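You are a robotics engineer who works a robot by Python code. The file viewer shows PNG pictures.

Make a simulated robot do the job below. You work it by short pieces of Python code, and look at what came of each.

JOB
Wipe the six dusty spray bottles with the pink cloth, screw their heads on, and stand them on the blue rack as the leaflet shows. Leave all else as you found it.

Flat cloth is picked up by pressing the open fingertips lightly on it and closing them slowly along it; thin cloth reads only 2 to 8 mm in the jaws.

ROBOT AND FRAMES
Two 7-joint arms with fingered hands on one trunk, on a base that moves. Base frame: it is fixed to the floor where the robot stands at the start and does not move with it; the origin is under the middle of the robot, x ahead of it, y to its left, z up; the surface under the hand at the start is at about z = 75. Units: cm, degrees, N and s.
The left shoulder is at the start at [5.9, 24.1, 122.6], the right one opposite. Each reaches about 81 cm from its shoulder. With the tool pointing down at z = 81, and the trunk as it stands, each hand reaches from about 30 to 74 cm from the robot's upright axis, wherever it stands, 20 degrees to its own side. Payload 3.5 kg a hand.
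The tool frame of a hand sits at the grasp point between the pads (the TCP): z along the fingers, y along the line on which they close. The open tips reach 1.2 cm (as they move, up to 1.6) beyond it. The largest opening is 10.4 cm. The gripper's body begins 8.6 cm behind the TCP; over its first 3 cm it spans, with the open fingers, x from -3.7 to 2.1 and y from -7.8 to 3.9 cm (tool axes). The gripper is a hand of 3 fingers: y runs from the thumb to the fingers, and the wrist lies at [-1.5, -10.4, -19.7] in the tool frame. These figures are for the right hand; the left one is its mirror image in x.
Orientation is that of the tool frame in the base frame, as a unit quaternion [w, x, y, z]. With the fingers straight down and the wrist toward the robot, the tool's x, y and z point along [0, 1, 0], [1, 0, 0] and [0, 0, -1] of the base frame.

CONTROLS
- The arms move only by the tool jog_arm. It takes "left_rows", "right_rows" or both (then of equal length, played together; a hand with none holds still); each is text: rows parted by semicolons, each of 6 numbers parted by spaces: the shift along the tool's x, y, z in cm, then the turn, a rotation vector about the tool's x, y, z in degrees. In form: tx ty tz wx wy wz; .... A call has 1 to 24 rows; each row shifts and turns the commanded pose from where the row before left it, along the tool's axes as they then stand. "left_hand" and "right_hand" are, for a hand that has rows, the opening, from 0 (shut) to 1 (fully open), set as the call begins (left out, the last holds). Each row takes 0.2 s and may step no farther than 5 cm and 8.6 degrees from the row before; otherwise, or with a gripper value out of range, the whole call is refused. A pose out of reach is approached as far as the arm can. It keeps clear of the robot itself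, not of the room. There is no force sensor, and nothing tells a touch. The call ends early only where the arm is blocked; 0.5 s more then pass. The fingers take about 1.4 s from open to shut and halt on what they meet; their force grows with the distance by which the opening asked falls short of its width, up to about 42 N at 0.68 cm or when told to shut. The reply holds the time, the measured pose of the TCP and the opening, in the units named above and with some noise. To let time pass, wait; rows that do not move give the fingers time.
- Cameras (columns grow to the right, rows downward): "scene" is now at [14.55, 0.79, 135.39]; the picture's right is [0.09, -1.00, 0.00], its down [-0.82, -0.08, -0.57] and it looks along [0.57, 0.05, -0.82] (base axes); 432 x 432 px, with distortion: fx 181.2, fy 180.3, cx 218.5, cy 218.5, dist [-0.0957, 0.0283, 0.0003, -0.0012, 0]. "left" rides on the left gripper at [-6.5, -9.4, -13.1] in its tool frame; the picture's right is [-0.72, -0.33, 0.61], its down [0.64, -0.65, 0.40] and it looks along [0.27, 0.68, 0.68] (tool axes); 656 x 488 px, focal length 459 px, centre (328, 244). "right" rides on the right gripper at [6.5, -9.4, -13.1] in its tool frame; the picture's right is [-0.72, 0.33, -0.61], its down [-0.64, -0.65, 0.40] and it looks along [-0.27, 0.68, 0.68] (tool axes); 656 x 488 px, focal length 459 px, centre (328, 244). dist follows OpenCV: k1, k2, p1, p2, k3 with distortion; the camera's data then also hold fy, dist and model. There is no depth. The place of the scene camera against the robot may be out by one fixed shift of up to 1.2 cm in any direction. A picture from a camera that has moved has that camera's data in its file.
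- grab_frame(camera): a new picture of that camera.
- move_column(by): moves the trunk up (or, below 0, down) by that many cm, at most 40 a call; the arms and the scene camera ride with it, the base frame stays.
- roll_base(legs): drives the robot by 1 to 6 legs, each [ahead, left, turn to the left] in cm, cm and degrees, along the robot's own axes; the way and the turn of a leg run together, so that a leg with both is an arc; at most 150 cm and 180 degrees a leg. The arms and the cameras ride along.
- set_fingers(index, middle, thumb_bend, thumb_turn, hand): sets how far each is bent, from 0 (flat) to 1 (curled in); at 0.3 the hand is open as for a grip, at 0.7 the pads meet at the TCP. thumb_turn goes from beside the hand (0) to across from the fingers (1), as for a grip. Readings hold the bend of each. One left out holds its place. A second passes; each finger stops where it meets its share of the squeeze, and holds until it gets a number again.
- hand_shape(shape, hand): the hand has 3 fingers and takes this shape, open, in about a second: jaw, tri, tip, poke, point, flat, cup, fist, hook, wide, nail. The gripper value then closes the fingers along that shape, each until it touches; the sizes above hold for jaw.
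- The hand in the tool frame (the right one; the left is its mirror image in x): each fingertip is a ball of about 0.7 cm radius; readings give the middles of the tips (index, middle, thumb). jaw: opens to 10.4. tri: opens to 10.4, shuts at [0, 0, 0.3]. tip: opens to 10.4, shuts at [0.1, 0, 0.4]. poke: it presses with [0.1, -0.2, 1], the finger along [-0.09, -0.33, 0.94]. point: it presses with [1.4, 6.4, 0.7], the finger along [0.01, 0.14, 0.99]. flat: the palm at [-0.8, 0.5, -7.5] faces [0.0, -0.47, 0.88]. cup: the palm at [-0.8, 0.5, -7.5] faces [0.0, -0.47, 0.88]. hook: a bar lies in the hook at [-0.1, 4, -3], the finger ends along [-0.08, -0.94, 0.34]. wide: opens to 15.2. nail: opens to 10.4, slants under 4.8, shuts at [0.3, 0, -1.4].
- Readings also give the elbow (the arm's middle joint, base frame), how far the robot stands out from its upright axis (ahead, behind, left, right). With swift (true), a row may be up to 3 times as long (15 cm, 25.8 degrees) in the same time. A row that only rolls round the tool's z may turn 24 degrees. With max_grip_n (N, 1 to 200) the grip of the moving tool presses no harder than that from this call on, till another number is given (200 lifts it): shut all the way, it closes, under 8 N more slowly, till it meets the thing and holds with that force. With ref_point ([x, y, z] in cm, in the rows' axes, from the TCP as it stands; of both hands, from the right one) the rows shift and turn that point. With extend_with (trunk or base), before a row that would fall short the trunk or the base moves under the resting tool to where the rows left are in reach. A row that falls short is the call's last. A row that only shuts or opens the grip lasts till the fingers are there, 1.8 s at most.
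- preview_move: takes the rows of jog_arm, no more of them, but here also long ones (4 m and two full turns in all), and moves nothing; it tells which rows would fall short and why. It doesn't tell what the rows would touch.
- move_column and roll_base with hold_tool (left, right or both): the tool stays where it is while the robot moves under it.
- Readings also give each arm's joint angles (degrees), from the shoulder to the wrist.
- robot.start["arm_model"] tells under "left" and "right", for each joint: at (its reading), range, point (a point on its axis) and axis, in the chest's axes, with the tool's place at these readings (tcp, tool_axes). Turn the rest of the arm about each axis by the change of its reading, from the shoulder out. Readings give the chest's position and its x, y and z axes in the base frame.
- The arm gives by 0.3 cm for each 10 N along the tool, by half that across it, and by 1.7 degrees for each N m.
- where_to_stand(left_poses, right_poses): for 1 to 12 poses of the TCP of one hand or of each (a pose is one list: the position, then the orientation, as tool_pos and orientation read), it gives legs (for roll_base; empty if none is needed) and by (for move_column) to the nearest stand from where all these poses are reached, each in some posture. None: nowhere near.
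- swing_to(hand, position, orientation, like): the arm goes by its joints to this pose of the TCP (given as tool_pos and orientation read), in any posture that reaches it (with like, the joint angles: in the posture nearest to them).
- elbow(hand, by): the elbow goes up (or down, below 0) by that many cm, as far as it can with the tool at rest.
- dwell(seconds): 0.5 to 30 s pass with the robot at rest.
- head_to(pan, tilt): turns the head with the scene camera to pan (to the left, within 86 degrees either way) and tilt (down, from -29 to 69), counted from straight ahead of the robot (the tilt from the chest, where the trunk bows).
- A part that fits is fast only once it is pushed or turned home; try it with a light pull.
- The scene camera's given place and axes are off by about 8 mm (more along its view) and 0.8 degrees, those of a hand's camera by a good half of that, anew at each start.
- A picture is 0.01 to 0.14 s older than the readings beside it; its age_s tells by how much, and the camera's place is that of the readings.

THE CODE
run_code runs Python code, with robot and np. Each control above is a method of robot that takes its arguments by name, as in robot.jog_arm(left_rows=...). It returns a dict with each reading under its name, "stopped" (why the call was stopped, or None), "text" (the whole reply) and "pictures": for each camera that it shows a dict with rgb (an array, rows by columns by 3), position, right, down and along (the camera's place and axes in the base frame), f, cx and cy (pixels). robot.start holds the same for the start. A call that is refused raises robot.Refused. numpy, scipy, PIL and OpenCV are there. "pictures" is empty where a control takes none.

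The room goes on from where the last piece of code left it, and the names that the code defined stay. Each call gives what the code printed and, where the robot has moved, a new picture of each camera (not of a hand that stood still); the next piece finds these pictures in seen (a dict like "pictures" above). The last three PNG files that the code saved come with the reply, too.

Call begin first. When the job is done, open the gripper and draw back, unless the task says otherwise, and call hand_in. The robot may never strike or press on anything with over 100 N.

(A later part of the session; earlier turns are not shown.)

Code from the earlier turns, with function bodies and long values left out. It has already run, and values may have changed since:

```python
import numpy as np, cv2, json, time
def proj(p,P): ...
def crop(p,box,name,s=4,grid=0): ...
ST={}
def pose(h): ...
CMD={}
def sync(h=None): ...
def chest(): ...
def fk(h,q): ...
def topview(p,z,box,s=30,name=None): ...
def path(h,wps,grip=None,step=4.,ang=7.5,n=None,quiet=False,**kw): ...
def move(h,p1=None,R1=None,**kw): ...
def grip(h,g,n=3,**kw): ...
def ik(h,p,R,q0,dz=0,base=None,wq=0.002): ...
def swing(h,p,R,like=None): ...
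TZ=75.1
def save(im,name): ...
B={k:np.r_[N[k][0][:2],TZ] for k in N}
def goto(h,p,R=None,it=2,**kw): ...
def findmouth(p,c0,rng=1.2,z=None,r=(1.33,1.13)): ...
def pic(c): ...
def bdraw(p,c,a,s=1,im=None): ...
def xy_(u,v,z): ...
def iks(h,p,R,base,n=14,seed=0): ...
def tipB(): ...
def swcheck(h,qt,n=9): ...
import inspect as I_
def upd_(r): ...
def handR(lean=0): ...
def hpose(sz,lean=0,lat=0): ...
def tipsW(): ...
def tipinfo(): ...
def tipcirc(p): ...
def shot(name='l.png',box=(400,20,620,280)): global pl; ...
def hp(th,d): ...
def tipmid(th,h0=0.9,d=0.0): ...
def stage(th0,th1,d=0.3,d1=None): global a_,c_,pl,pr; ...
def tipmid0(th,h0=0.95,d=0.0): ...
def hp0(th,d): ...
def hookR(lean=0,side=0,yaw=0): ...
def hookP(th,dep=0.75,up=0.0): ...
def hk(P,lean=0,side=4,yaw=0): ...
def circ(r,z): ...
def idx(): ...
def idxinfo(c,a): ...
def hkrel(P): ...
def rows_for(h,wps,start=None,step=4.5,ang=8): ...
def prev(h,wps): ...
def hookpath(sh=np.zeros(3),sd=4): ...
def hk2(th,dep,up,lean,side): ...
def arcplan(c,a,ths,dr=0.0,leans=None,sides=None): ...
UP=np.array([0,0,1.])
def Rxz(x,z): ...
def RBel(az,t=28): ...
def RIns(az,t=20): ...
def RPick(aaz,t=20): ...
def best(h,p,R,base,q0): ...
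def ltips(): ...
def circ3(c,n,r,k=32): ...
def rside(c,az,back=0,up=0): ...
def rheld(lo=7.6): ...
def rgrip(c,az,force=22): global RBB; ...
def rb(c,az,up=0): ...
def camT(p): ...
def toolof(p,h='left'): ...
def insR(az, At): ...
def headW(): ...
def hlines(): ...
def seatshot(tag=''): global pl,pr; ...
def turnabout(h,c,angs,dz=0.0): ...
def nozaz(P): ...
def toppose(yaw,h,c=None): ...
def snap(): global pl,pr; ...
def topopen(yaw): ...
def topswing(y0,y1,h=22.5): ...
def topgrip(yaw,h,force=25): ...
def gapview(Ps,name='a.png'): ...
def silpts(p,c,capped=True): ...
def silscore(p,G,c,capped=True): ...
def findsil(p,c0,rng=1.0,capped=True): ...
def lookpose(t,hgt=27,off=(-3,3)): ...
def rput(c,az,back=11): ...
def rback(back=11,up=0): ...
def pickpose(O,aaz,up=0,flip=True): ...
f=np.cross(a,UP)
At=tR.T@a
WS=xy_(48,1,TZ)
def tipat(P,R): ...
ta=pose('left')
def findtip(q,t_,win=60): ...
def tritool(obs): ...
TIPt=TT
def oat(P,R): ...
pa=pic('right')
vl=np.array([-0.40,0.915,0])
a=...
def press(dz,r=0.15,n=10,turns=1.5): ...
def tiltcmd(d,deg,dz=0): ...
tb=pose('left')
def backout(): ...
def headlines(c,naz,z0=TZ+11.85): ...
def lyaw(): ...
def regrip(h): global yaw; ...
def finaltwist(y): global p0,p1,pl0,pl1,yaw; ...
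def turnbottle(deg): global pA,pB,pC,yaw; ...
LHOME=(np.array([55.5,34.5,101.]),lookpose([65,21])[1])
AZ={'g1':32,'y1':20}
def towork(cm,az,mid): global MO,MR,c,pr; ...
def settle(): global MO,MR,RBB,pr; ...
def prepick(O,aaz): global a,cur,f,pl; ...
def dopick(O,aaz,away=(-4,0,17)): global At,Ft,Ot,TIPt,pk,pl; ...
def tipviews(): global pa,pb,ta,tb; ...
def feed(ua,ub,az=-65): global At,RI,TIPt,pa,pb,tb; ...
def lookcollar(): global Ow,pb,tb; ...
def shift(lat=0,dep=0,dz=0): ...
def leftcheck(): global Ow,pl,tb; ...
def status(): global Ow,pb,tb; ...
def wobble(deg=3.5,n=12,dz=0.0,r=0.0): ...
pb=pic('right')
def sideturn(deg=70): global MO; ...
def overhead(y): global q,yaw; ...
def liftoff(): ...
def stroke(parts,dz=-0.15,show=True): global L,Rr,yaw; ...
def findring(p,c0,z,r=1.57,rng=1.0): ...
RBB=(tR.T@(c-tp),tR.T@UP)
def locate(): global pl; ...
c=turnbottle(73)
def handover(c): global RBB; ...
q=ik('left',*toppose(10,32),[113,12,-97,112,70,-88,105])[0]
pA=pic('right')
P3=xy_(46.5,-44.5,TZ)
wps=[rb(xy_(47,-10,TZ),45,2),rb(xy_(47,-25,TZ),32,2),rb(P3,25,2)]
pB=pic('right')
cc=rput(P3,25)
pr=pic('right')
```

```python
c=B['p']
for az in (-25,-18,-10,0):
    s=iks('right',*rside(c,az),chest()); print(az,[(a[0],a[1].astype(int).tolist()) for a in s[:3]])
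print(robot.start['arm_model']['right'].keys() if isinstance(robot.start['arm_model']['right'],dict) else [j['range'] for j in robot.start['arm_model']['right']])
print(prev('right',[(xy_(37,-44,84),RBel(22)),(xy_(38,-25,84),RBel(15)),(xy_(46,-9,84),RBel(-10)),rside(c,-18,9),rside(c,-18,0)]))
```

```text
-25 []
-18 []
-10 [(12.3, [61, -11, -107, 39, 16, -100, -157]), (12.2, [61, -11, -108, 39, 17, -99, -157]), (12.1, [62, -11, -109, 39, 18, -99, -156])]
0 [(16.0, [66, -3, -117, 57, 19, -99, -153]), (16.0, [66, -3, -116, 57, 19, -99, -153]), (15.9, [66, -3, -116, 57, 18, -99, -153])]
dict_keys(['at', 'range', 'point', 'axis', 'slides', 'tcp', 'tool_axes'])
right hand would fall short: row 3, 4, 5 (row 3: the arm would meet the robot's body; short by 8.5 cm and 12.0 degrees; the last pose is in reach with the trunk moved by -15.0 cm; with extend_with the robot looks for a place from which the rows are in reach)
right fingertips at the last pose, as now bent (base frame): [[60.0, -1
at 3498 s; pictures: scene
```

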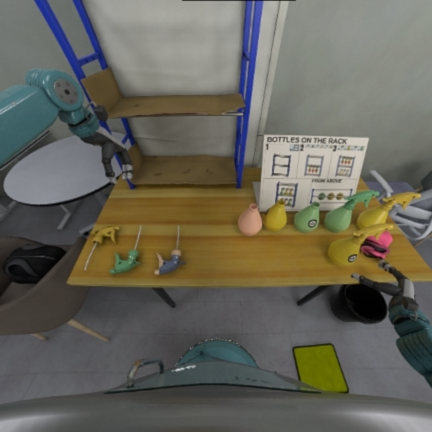

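```python
c=B['p']
wp=[toppose(-35,24,c)]
print(prev('left',wp+[toppose(-35,12.5,c),toppose(-35,15,c),toppose(-35,15,WS),toppose(-35,12.5,WS)]))
move('left',*wp[0],step=3.5,quiet=True); sync('left')
move('left',*toppose(-35,17,c),step=2.5,quiet=True)
pl=pic('left'); cm,s=findmouth(pl,c); print(cm,s,c,ST['left_joint angles'])
save(np.array(bdraw(pl,np.array([cm[0],cm[1],TZ]),UP,s=1.5)),'a.png')
```

```text
every row is in reach
left fingertips at the last pose, as now bent (base frame): [[49.8, 4.6, 87.2], [50.8, 6.1, 87.2], [44.7, 8.9, 87.4]]
[61.32 -4.88 75.1 ] 15.747279962660237 [61.18 -4.9  75.1 ] [84.1, -4.2, -85.7, 59.2, 60.3, -53.8, 26.5]
at 3507 s; pictures: scene, left, a.png
```

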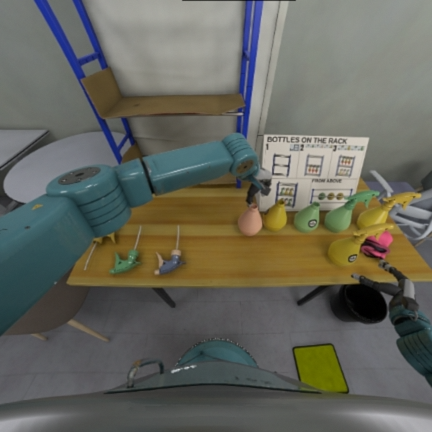

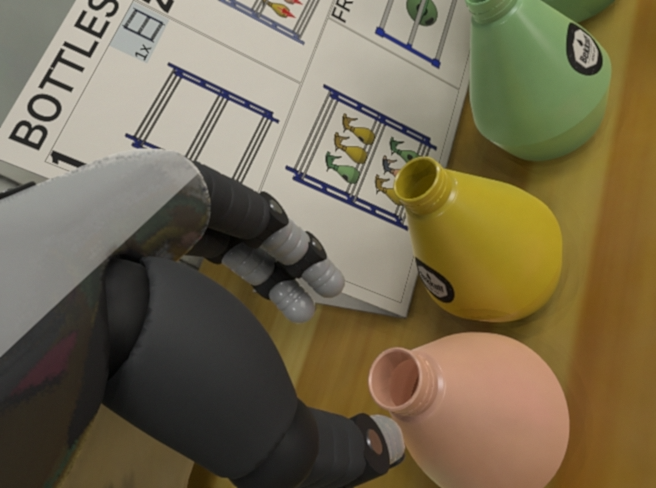

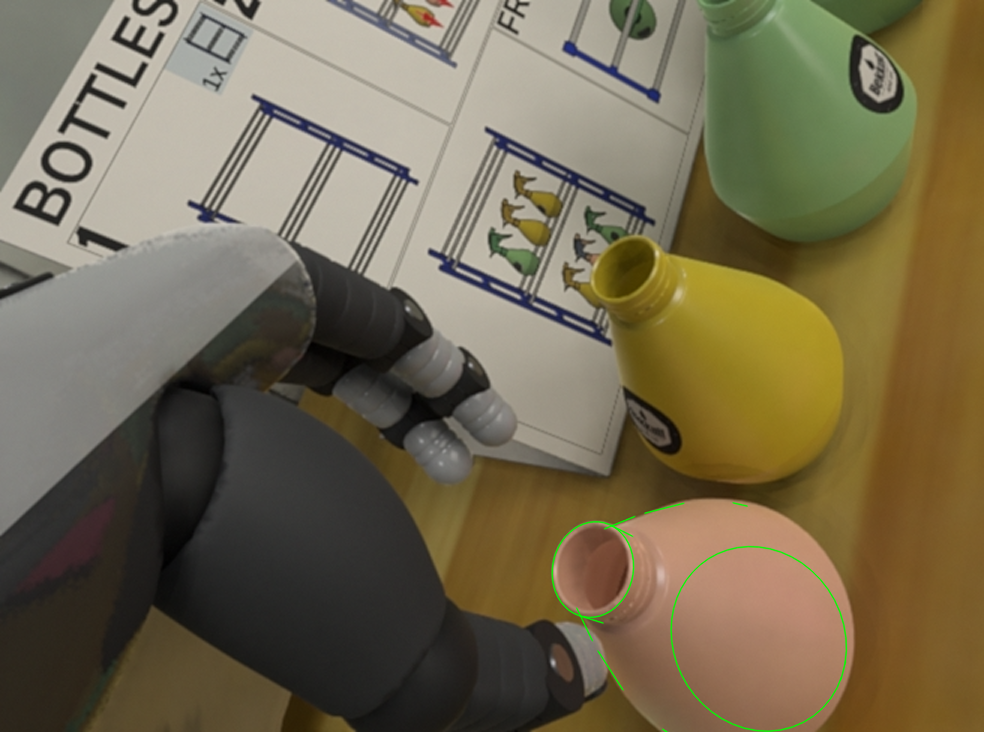

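```python
c=np.array([cm[0],cm[1],TZ])
goto('left',*toppose(-35,12.6,c),it=1,step=1.2)
grip('left',0.0,n=5,max_grip_n=15)
assert 1.6<ST['left_finger_gap']<2.8
sync('left'); p,R=CMD['left']; pA=pic('left')
move('left',p+[0,0,1.5],R,step=0.6,quiet=True)
d=WS-c; d[2]=0
move('left',p+d+[0,0,1.5],R,step=2,quiet=True); pB=pic('left'); print(ST['left_finger_gap'])
sync('left'); pp,_=CMD['left']
move('left',np.array([pp[0],pp[1],p[2]-0.05]),R,step=0.4,quiet=True)
grip('left',0.5,n=3); sync('left')
move('left',*toppose(-35,17,WS),step=2,quiet=True)
pl=pic('left'); cm,s=findmouth(pl,WS); print(cm,s)
save(np.hstack([pA['rgb'],pB['rgb'],np.array(bdraw(pl,np.array([cm[0],cm[1],TZ]),UP,s=1))]),'a.png')
```

```text
left goto [61.24 -4.94 87.68] err [ 0.03  0.1  -0.02] 0.3 q [80.5, -4.9, -88.6, 55.8, 59.0, -48.3, 26.1]
left gap 1.91 tips [[-0.59, 1.63, 0.44], [1.21, 1.58, 0.39], [-0.06, -1.83, 0.36]] bend [0.64, 0.64, 0.62, 1.0]
1.77
left gap 4.99 tips [[-0.64, 3.34, 0.41], [1.09, 3.25, 0.45], [0.0, -3.39, 0.31]] bend [0.5, 0.5, 0.51, 1.0]
[47.28  6.81 75.1 ] 15.661006304614505
at 3531 s; pictures: scene, left, a.png
```

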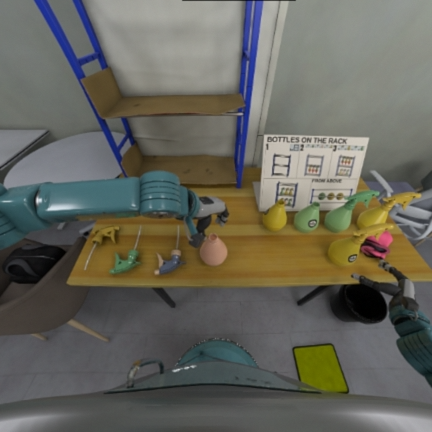

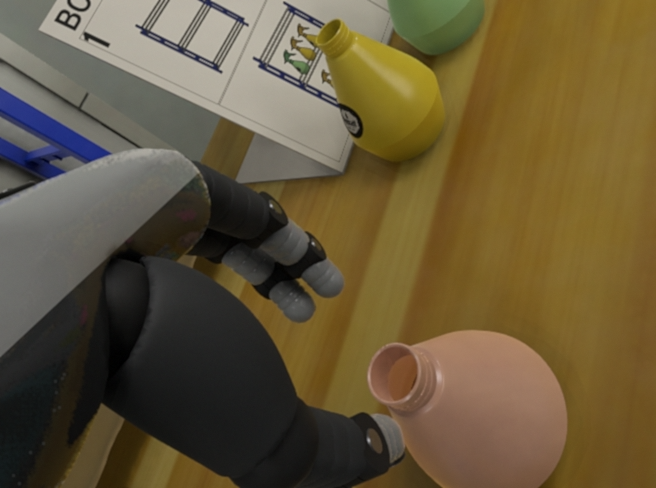

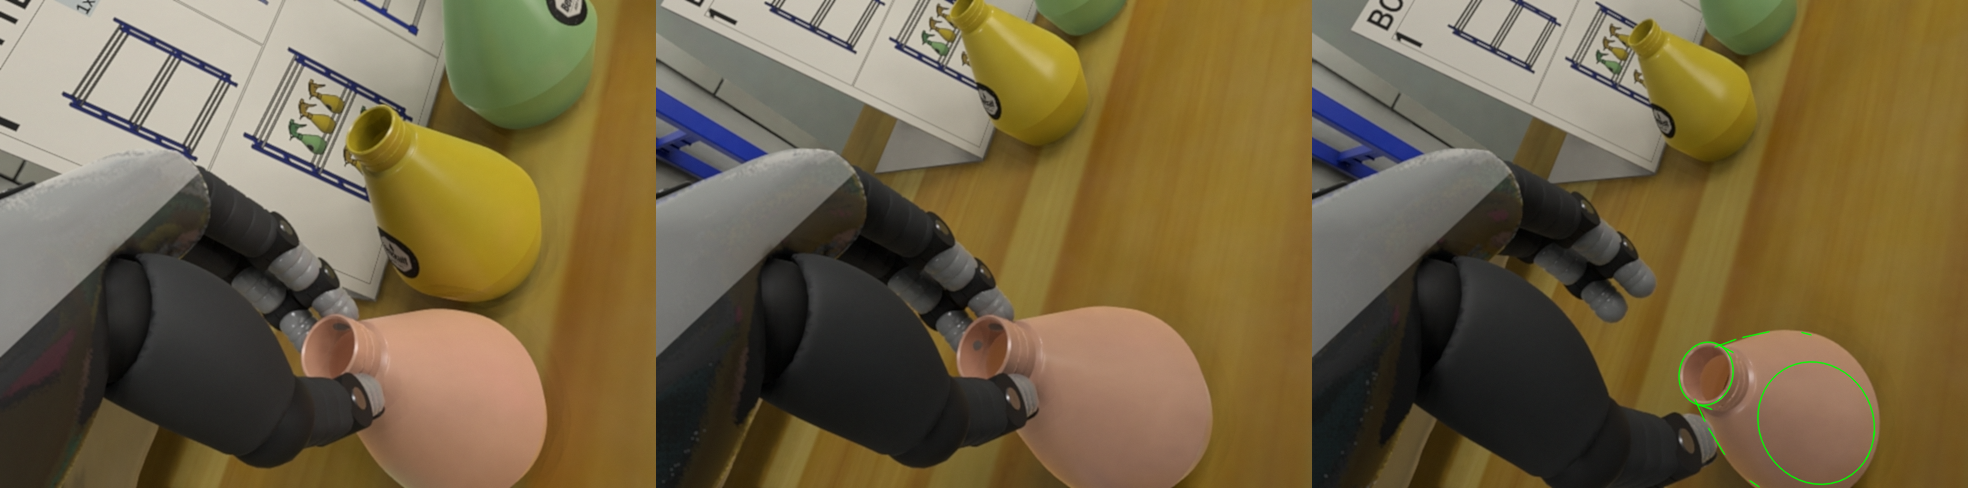

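```python
ML=np.array([cm[0],cm[1],88.0])
move('left',*toppose(-35,24,WS),step=2.5,quiet=True)
move('left',*lookpose([46,22],off=(-3,3)),step=3,quiet=True); sync('left')
pl=pic('left')
topview(pl,76.6,(34,62,10,46),s=30,name='a.png')
c=np.array([ML[0],ML[1],TZ])
path('right',[(xy_(36,-47,85),RBel(25)),(xy_(36,-28,85),RBel(30)),(xy_(40,-14,84),RBel(55)),rside(c,68,9)],step=3,quiet=True); sync('right')
pr=pic('right'); cm,s=findmouth(pr,c); print(cm,s,c)
```

```text
[47.44  7.21 75.1 ] 16.0 [47.28  6.81 75.1 ]
at 3546 s; pictures: scene, right, left, a.png
```

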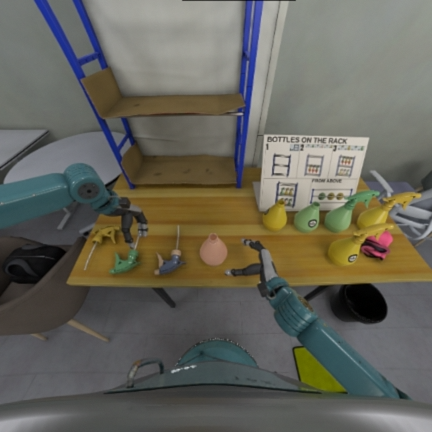

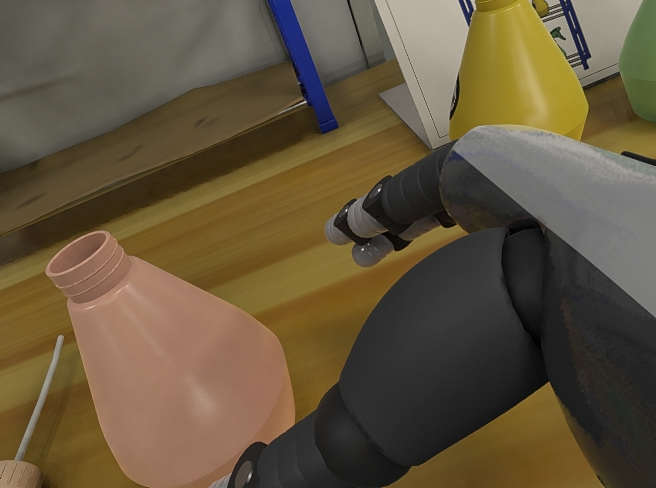

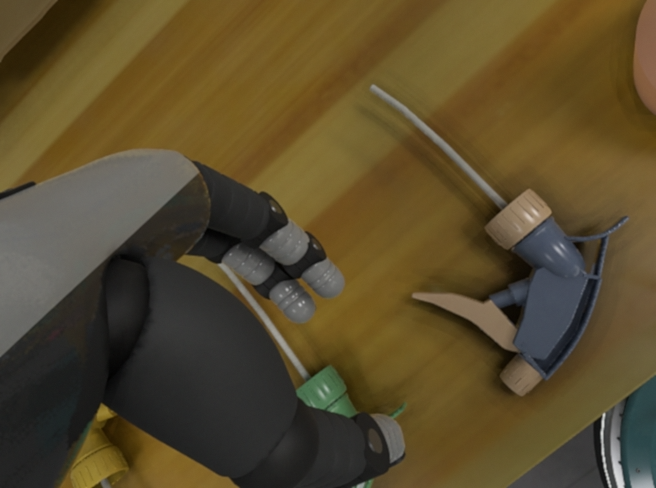

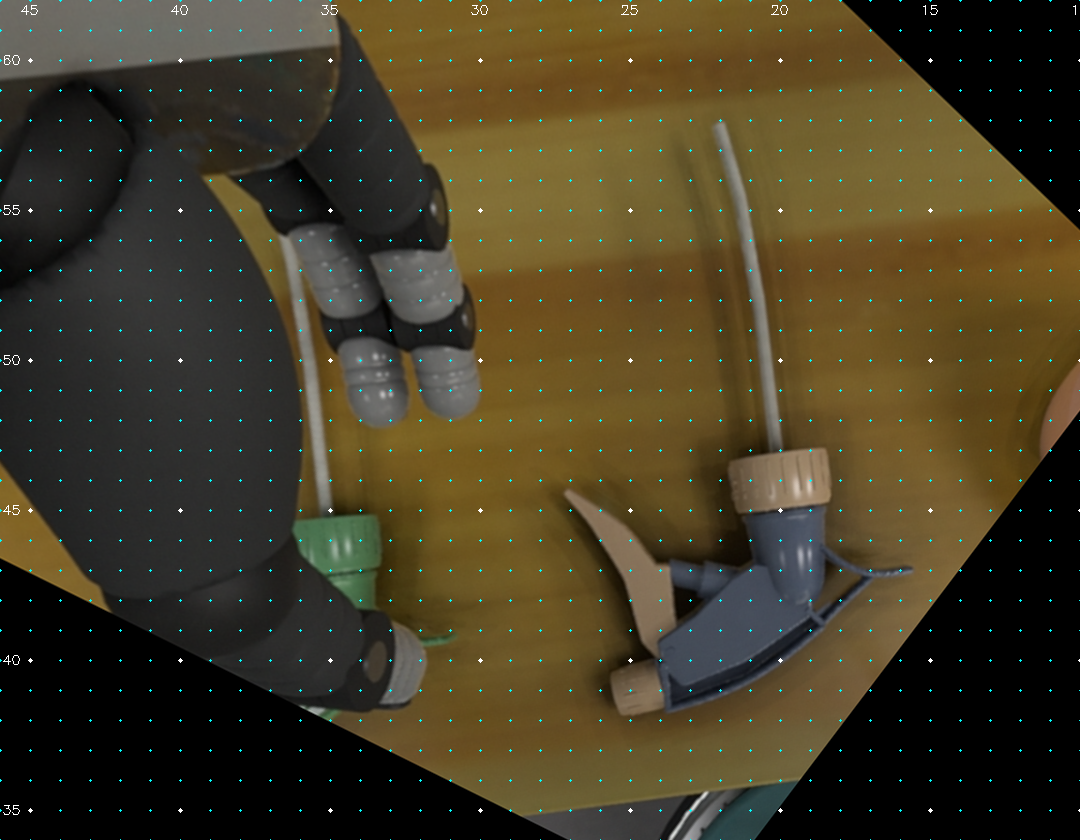

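```python
c=np.array([cm[0],cm[1],TZ]); rgrip(c,68)
pr=pic('right'); cm,s=findmouth(pr,c); print(cm,s)
MR=np.array([cm[0],cm[1],88.0]); MO=MR+[-0.25,0.0,0]
O=np.array([46.83,20.1,76.7]); aaz=-173.3
print(ST['left_joint angles'])
print(prev('left',[pickpose(O,aaz,9),pickpose(O,aaz,0),pickpose(O,aaz,15),(np.array([54,27,102.]),insR(-65,np.array([-0.94,0,-0.34])))]))
s=iks('left',*pickpose(O,aaz,0),chest()); print([(a_[0],a_[1].astype(int).tolist()) for a_ in s[:5]])
```

```text
right goto [47.44  7.25 78.92] err [0.01 0.08 0.05] 0.3 q [0.9, 7.6, -37.7, 98.9, -36.9, -27.7, 114.8]
right gap 9.06 tips [[0.58, 5.22, 0.47], [-1.11, 4.95, 0.36], [0.08, -4.87, 0.43]] bend [0.35, 0.37, 0.35, 0.98]
[47.12  6.85 75.1 ] 15.498162791842402
[78.5, 54.6, -86.8, 102.0, 75.7, -69.1, 46.5]
every row is in reach
left fingertips at the last pose, as now bent (base frame): [[57.4, 27.7, 102.4], [57.1, 28.2, 100.8], [51.2, 25.1, 101.8]]
[(43.2, [17, 23, -20, 101, 53, -71, -76]), (43.2, [33, 42, -51, 101, -115, 49, 119]), (43.2, [42, 46, -63, 101, 68, -42, -57]), (43.2, [24, 34, -35, 101, 60, -59, -68]), (43.2, [51, 48, -76, 101, 71, -35, -53])]
at 3557 s; pictures: scene, right
```

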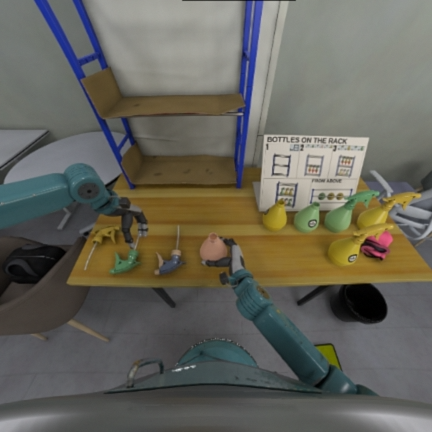

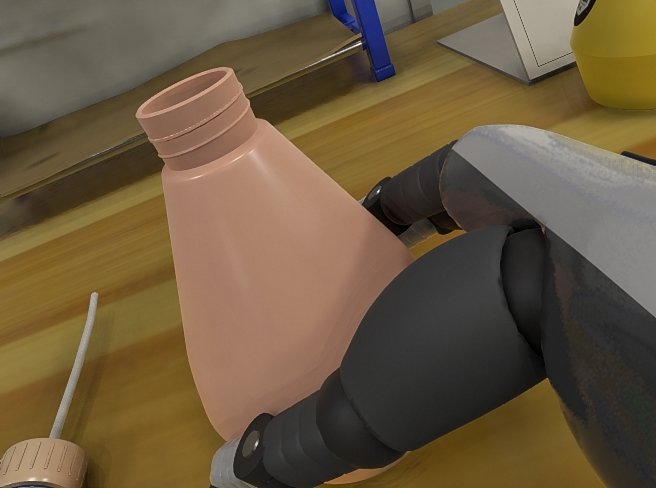

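```python
p,R=CMD['left']; move('left',p+[0,0,3],R,quiet=True)
prepick(O,aaz)
```

```text
left gap 5.05 tips [[-0.64, 3.34, 0.41], [1.09, 3.25, 0.45], [0.0, -3.39, 0.31]] bend [0.5, 0.5, 0.51, 1.0]
left goto [45.78 20.11 79.99] err [ 0.14  0.15 -0.01] 0.4 q [68.9, 51.1, -95.5, 105.4, 72.3, -27.8, -43.2]
at 3565 s; pictures: scene, left, a.png
```

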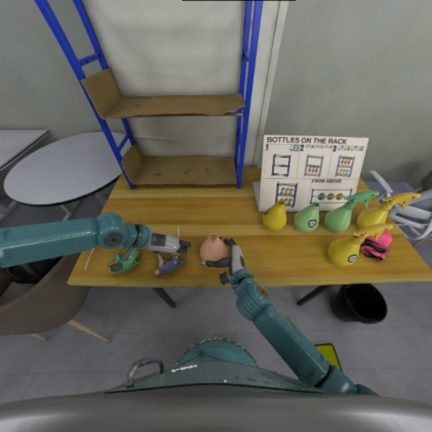

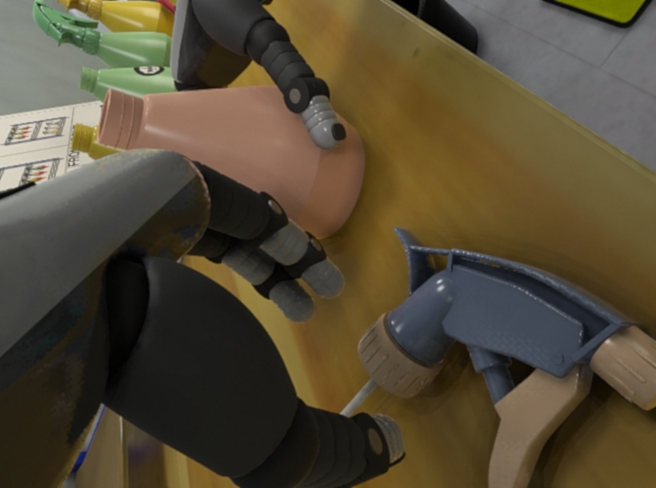

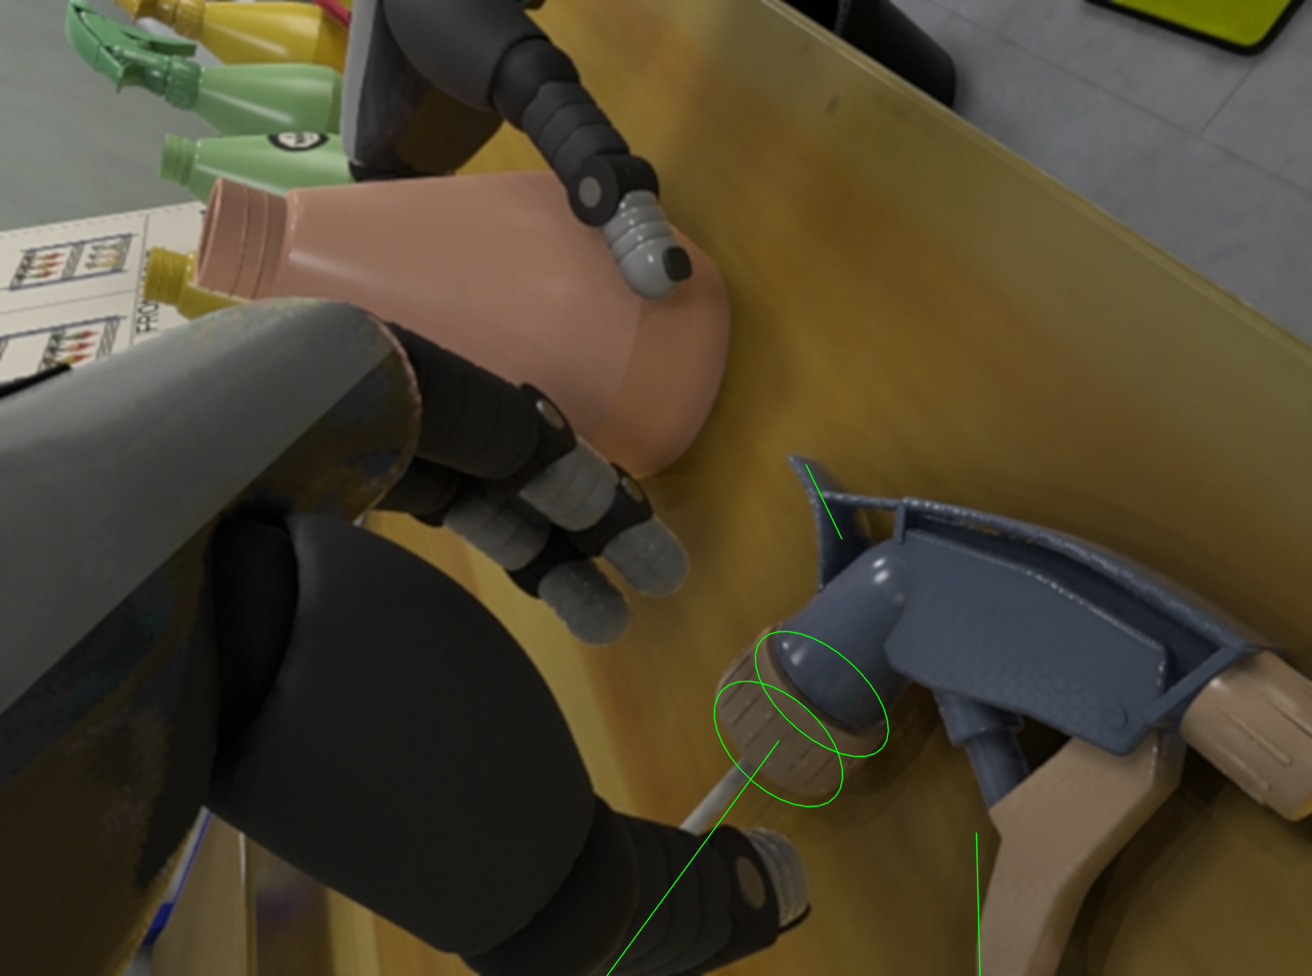

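```python
O=O+0.2*a-0.13*f
cur=[circ3(O,a,1.57),circ3(O+1.65*a,a,1.57),np.array([O,O-11.3*a+0.9*f])]
dopick(O,aaz,away=(2,5,19))
RI=insR(-65,At)
print(prev('left',[(np.array([54,27,102.]),RI)]))
```

```text
left goto [45.44 19.74 76.85] err [-0.01 -0.07 -0.15] 0.1 q [67.5, 48.5, -98.4, 101.2, 72.0, -24.1, -44.1]
left gap 2.63 tips [[-0.65, 1.96, 0.41], [1.05, 2.0, 0.45], [-0.03, -2.06, 0.3]] bend [0.6, 0.6, 0.59, 1.0]
[ 1.1  -0.05  0.55] [-0.94 -0.   -0.34] [11.45 -0.79  4.41]
2.63
every row is in reach
left fingertips at the last pose, as now bent (base frame): [[56.2, 27.2, 102.6], [56.0, 27.7, 101.0], [52.4, 25.8, 102.0]]
at 3573 s; pictures: scene, left, a.png
```

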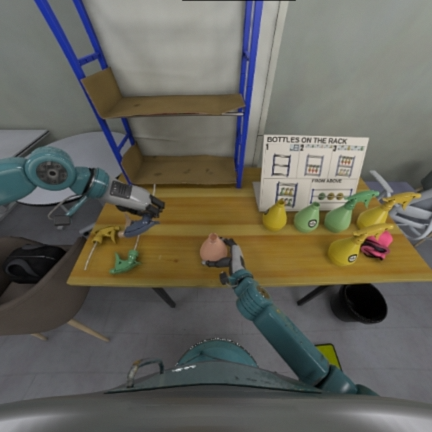

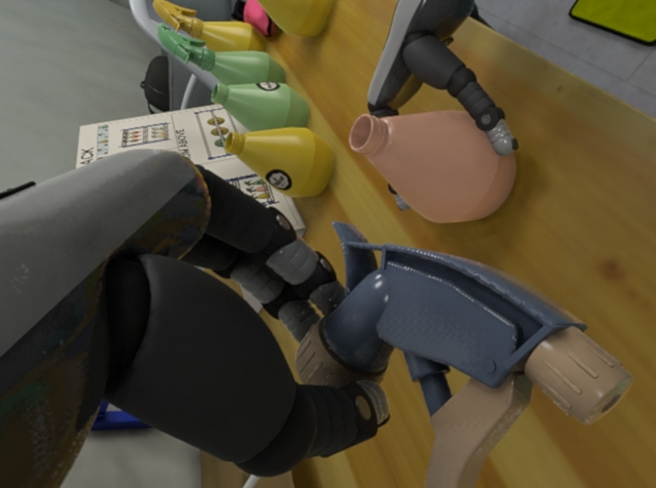

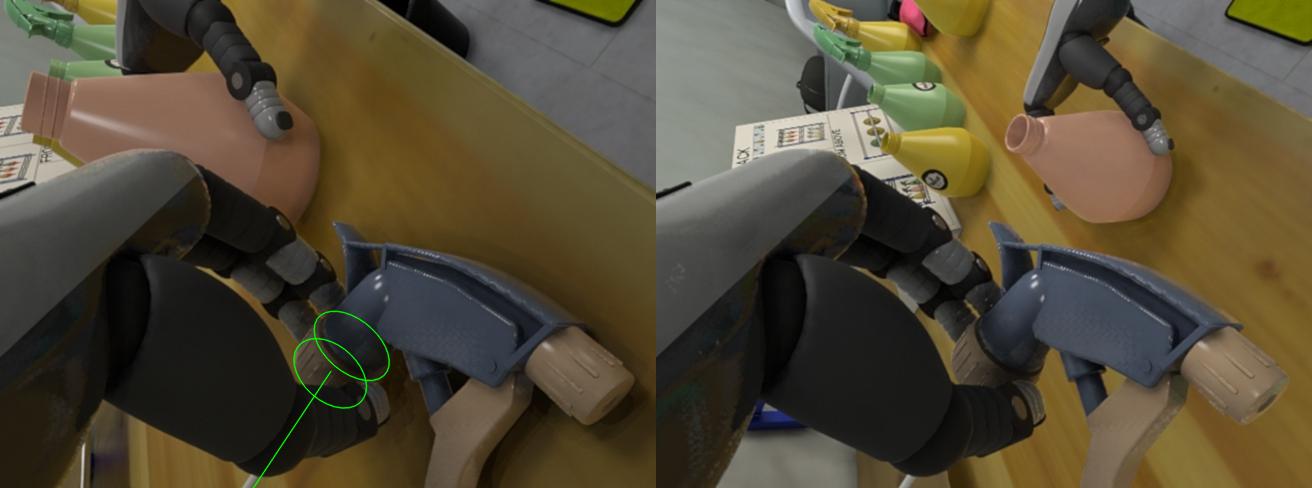

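```python
move('left',np.array([54,27,102.]),RI,step=3,ang=6,quiet=True); print(ST['left_joint angles'],ST['left_finger_gap'])
tipviews()
```

```text
[88.2, 71.1, -104.7, 114.1, 150.9, 12.0, 7.6] 2.68
Traceback (most recent call last):
  File "code424", line 2, in <module>
    tipviews()
    ~~~~~~~~^^
  File "code397", line 5, in tipviews
    path('left',[tipat(MR+[-1.0,2.9,1.4],RI),tipat(MR+[0.9,-2.9,1.4],RI),tipat(MR+[0.9,-2.9,-0.3],RI)],step=2,quiet=True); pa=pic('right'); ta=pose('left')
    ~~~~^^^^^^^^^^^^^^^^^^^^^^^^^^^^^^^^^^^^^^^^^^^^^^^^^^^^^^^^^^^^^^^^^^^^^^^^^^^^^^^^^^^^^^^^^^^^^^^^^^^^^^^^^^^^^^^^^
Short: chunk 0: left hand would fall short: row 5 (row 5: joint 5 at its end (1 is at the shoulder); short by 0.4 cm and 0.0 degrees; another posture of the arm reaches the last pose; with extend_with the robot looks for a place from which the rows are in reach)
left fingertips at the last pose, as now bent (base frame): [[50.5, 4.6, 100.5], [50.2, 5.2, 98.9], [46.7, 3.1, 100.0]]
at 3582 s; pictures: scene, left
```

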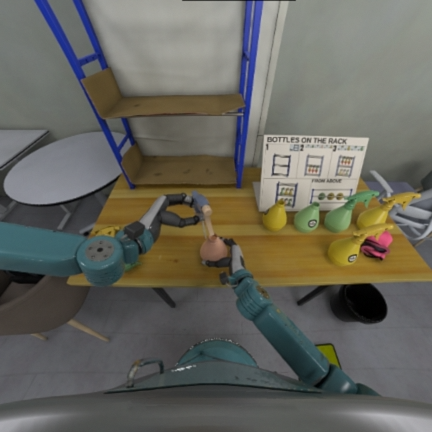

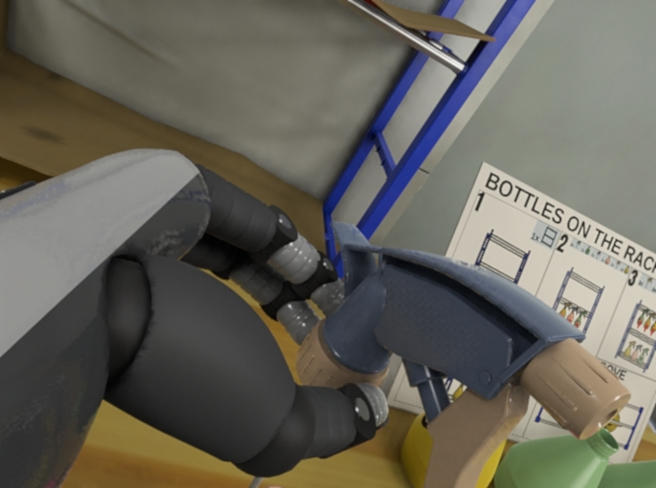

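```python
move('left',np.array([54,27,105.]),RI,step=3,quiet=True); print(ST['left_joint angles'])
q=ik('left',np.array([54,27,105.]),RI,[36,65,-42,114,45,-15,99])[0]; print(q); swcheck('left',q)
```

```text
[104.0, 71.8, -118.4, 117.2, 151.9, 13.3, 11.4]
[ 34.06  63.57 -33.51 116.44  54.73 -23.15  90.55]
0.0 [ 54.  20. 105.] | 0.12 [ 53.  17. 106.] | 0.25 [ 52.  15. 107.] | 0.38 [ 51.  13. 107.] | 0.5 [ 51.  13. 107.] | 0.62 [ 51.  13. 107.] | 0.75 [ 52.  14. 106.] | 0.88 [ 53.  17. 106.] | 1.0 [ 55.  20. 105.] |
at 3584 s; pictures: scene, left
```

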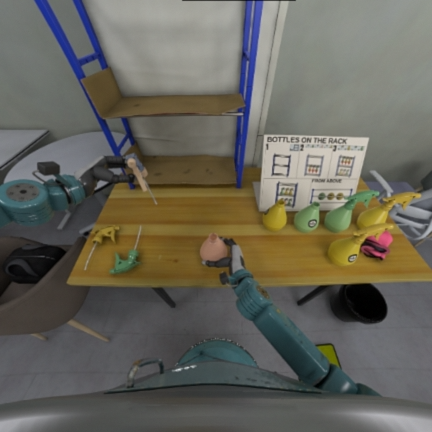

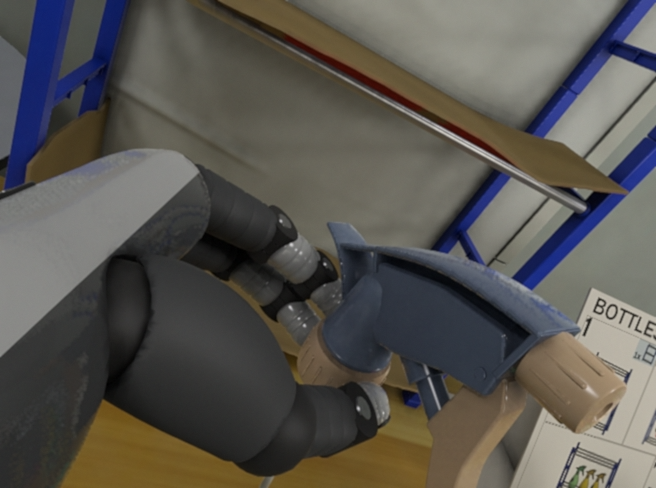

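```python
swing('left',np.array([54,27,105.]),RI,like=list(q)); print(ST['left_finger_gap'])
tipviews()
```

```text
Traceback (most recent call last):
  File "code426", line 1, in <module>
    swing('left',np.array([54,27,105.]),RI,like=list(q)); print(ST['left_finger_gap'])
    ~~~~~^^^^^^^^^^^^^^^^^^^^^^^^^^^^^^^^^^^^^^^^^^^^^^^
Refused: it found no way there; nothing moved
at 3584 s; pictures: scene
```

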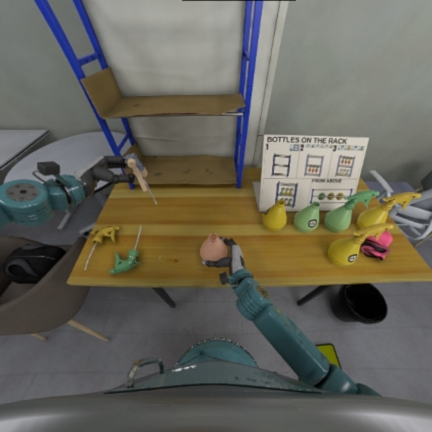

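```python
print(ST['left_elbow'])
for i in range(3):
    r=upd_(robot.elbow(hand='left',by=-6)); print(ST['left_joint angles'],ST['left_elbow'],pose('left')[0],ST['stopped'])
```

```text
[14.16, 53.91, 120.31]
[101.5, 72.3, -115.1, 117.5, 156.3, 13.0, 6.4] [14.35, 53.74, 120.08] [ 53.75  26.99 105.03] None
[95.3, 72.5, -108.9, 116.9, 159.7, 12.4, 1.5] [14.09, 53.9, 119.35] [ 53.84  26.89 104.98] None
[95.4, 72.5, -109.0, 116.9, 159.7, 12.5, 1.5] [14.04, 53.91, 119.23] [ 53.82  26.89 105.01] None
at 3585 s; pictures: scene
```

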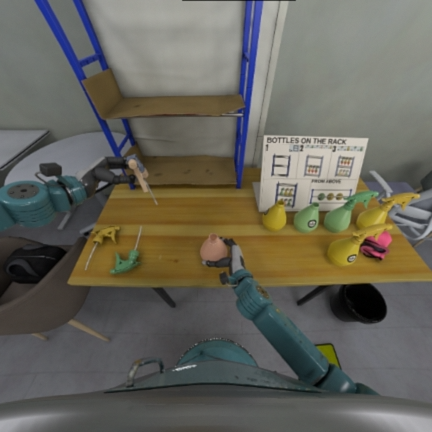

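```python
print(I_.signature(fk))
q0=np.array(ST['left_joint angles']); 
for s_ in np.linspace(0,1,7):
    qq=q0+(q-q0)*s_; r=fk('left',qq); print(np.round(qq),np.round(r[0],1),np.round(r[1]@At,2))
```

```text
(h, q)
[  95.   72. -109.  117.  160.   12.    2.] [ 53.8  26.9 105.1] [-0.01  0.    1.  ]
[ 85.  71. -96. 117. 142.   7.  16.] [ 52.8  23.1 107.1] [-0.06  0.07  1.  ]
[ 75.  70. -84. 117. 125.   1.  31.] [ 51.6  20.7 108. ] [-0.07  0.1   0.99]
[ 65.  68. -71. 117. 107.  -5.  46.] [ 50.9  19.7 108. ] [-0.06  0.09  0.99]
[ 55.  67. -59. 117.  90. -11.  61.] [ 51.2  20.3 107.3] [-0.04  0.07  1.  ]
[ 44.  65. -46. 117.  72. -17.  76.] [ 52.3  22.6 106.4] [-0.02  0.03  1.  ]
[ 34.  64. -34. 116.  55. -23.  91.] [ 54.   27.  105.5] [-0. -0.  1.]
at 3585 s; pictures: none, as the robot has not moved
```

```python
for s_ in np.linspace(0,1,7)[1:]:
    qq=q0+(q-q0)*s_; r=fk('left',qq)
    try:
        swing('left',r[0],r[1],like=[float(x) for x in qq])
    except robot.Refused as e: print('refused',e)
print(ST['left_finger_gap'])
```

```text
left swung to [ 52.78  23.14 107.05] (array([ 0.03,  0.02, -0.02]), np.float64(0.09228288138762887)) [87.1, 71.1, -98.3, 117.1, 140.2, 7.0, 18.8]
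left swung to [ 51.82  20.72 107.62] (array([ 0.14,  0.01, -0.02]), np.float64(0.21343877694913338)) [73.0, 69.3, -81.9, 116.5, 132.9, 0.3, 22.3]
left swung to [ 51.05  19.75 107.57] (array([ 0.03,  0.03, -0.06]), np.float64(0.03359832145921274)) [62.9, 67.7, -69.1, 116.6, 104.1, -6.0, 48.7]
left swung to [ 51.27  20.44 106.7 ] (array([-0.01,  0.12, -0.21]), np.float64(0.20319370918425558)) [52.5, 65.8, -56.7, 116.0, 91.3, -11.8, 58.3]
left swung to [ 52.45  22.62 106.31] (array([ 0.06, -0.03,  0.13]), np.float64(0.20722979481578582)) [44.2, 64.9, -45.5, 116.6, 72.5, -17.8, 75.6]
left swung to [ 54.14  27.02 104.9 ] (array([-0.03, -0.04, -0.1 ]), np.float64(0.3085039027378553)) [34.2, 63.5, -33.9, 116.3, 54.0, -22.9, 91.3]
2.6
at 3595 s; pictures: scene, left
```

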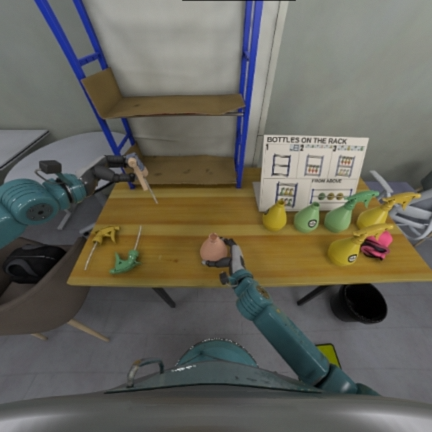

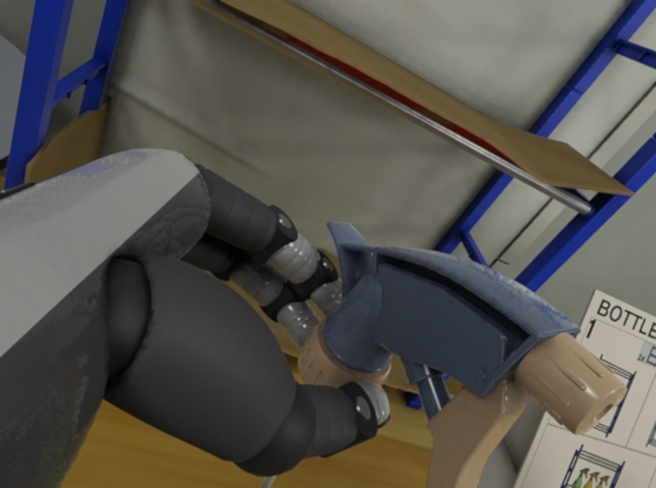

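```python
def tipviews(w=3.3):
    global pa,pb,ta,tb
    move('left',*tipat(MR+[-1.5,6,3],RI),step=3,quiet=True); sync('left')
    move('left',*tipat(MR+[-1.0,2.9,0.0],RI),step=2,quiet=True); pb=pic('right'); tb=pose('left')
    path('left',[tipat(MR+[-1.0,2.9,1.4],RI),tipat(MR+[0.9,-w,1.4],RI),tipat(MR+[0.9,-w,-0.3],RI)],step=2,quiet=True); pa=pic('right'); ta=pose('left')
    for q,t_,n in ((pa,ta,'a.png'),(pb,tb,'b.png')):
        u,v=proj(q,t_[0]+t_[1]@TIPt)[:2]; print(u,v); u=int(max(0,round((u-70)/10)*10)); v=int(max(0,round((v-50)/10)*10))
        crop(q,(u,v,u+140,v+100),n,6,10)
tipviews()
```

```text
328.6378452553041 31.064052233565576
70.63279598373862 151.01206549620943
at 3600 s; pictures: scene, left, a.png, b.png
```

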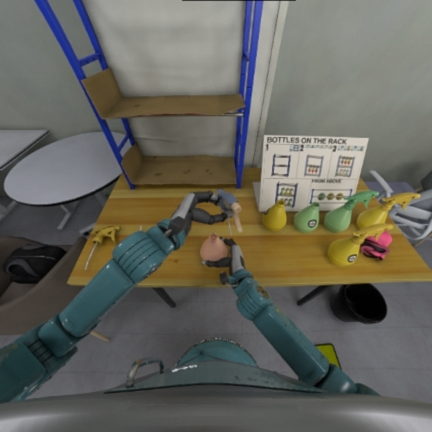

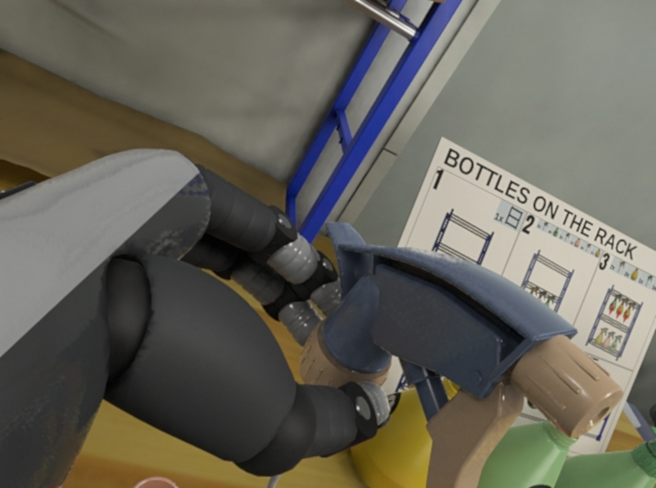

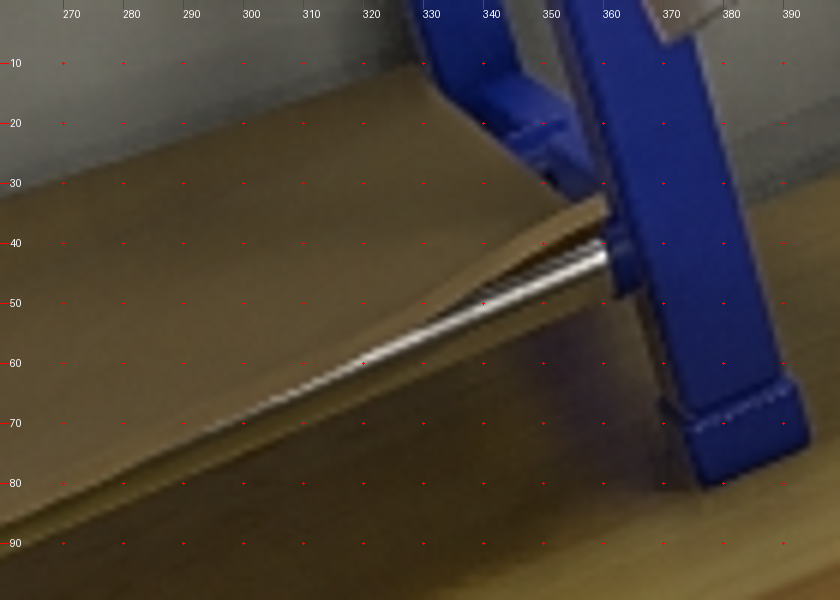

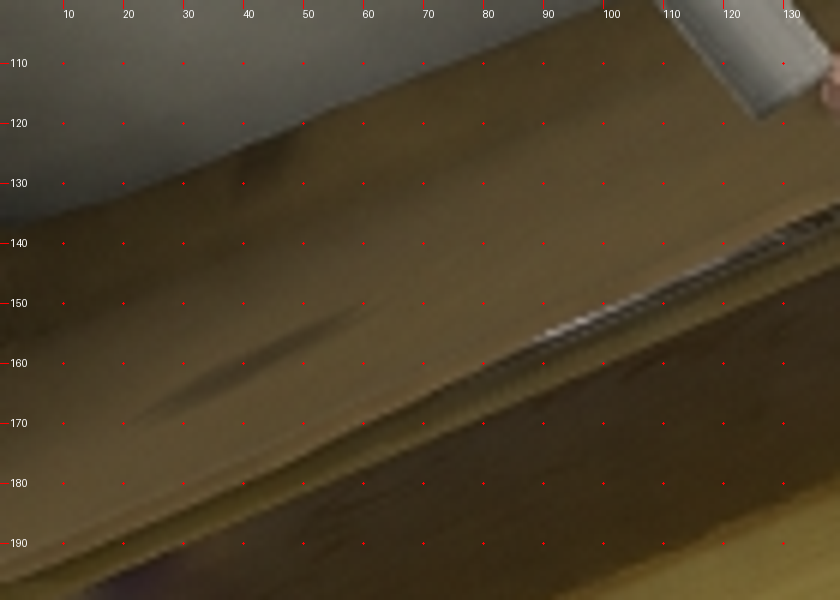

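```python
TIPt=TIPt+RI.T@(-1.6*vl)
def tipviews2(w=2.9):
    global pa,pb,ta,tb
    move('left',*tipat(MR+[0.9,-w,-0.3],RI),step=2,quiet=True); pa=pic('right'); ta=pose('left')
    path('left',[tipat(MR+[0.9,-w,1.4],RI),tipat(MR+[-1.0,2.9,1.4],RI),tipat(MR+[-1.0,2.9,0.0],RI)],step=2,quiet=True); pb=pic('right'); tb=pose('left')
    for q,t_,n in ((pa,ta,'a.png'),(pb,tb,'b.png')):
        u,v=proj(q,t_[0]+t_[1]@TIPt)[:2]; print(u,v); u=int(max(0,round((u-70)/10)*10)); v=int(max(0,round((v-50)/10)*10))
        crop(q,(u,v,u+140,v+100),n,6,10)
tipviews2(); print(ST['left_finger_gap'],ST['left_fingertips'])
```

```text
308.27612090171533 44.776831852431485
60.47753980878923 146.67620383526025
2.6 [[-0.58, 1.93, 0.45], [1.11, 1.88, 0.39], [-0.1, -2.14, 0.33]]
at 3602 s; pictures: scene, left, a.png, b.png
```

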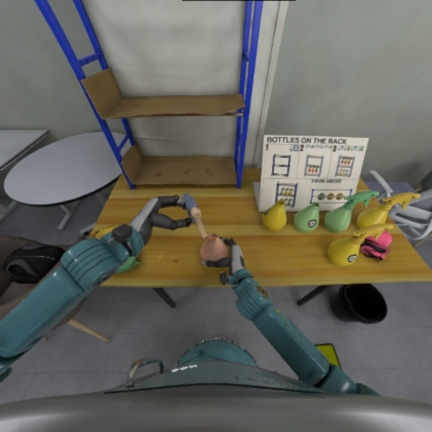

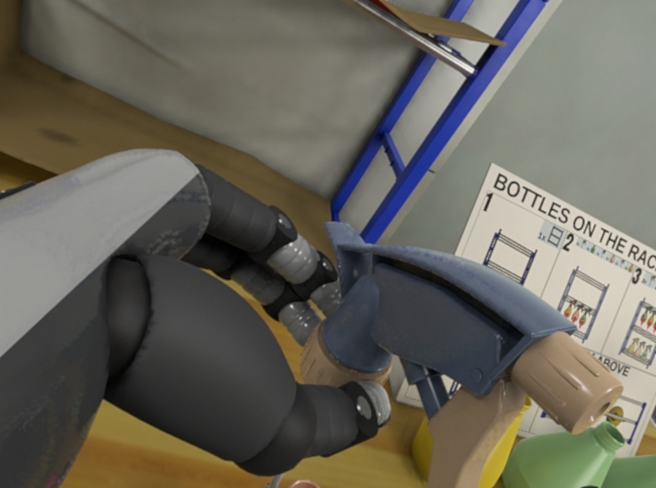

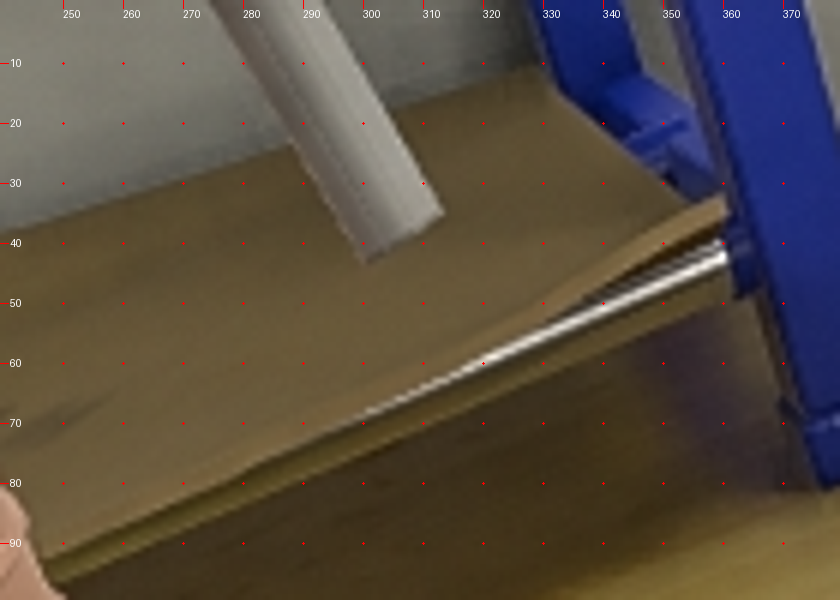

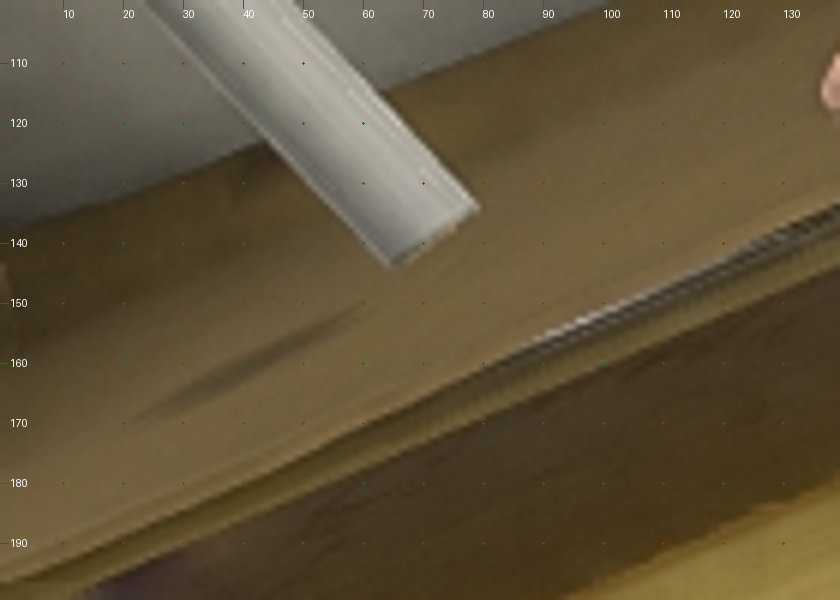

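```python
TT,res=tritool([(pa,ta,307,39),(pb,tb,72,139)])
T0=TIPt-RI.T@(-1.6*vl)
d=RI@(TT-T0); print(TT,res,d)
d=d-[0.25,0,0]; d[2]=0
At=At-RI.T@d/11; At/=np.linalg.norm(At); print('tilt',np.degrees(np.linalg.norm(d)/11),At)
TIPt=TT
move('left',*tipat(MR+[-1.0,2.9,1.5],RI),step=2,quiet=True)
RI=insR(-65,At)
move('left',*tipat(MR+[-1.0,2.9,1.5],RI),step=1,ang=3,quiet=True)
tipviews(2.9)
```

```text
[10.85 -0.28  6.13] [0.04, 0.04] [ 1.24 -1.43 -0.02]
tilt 9.047394947514325 [-0.88 -0.03 -0.48]
306.64208754199154 49.862011632427794
69.97918656635238 139.58461485843998
at 3608 s; pictures: scene, left, a.png, b.png
```

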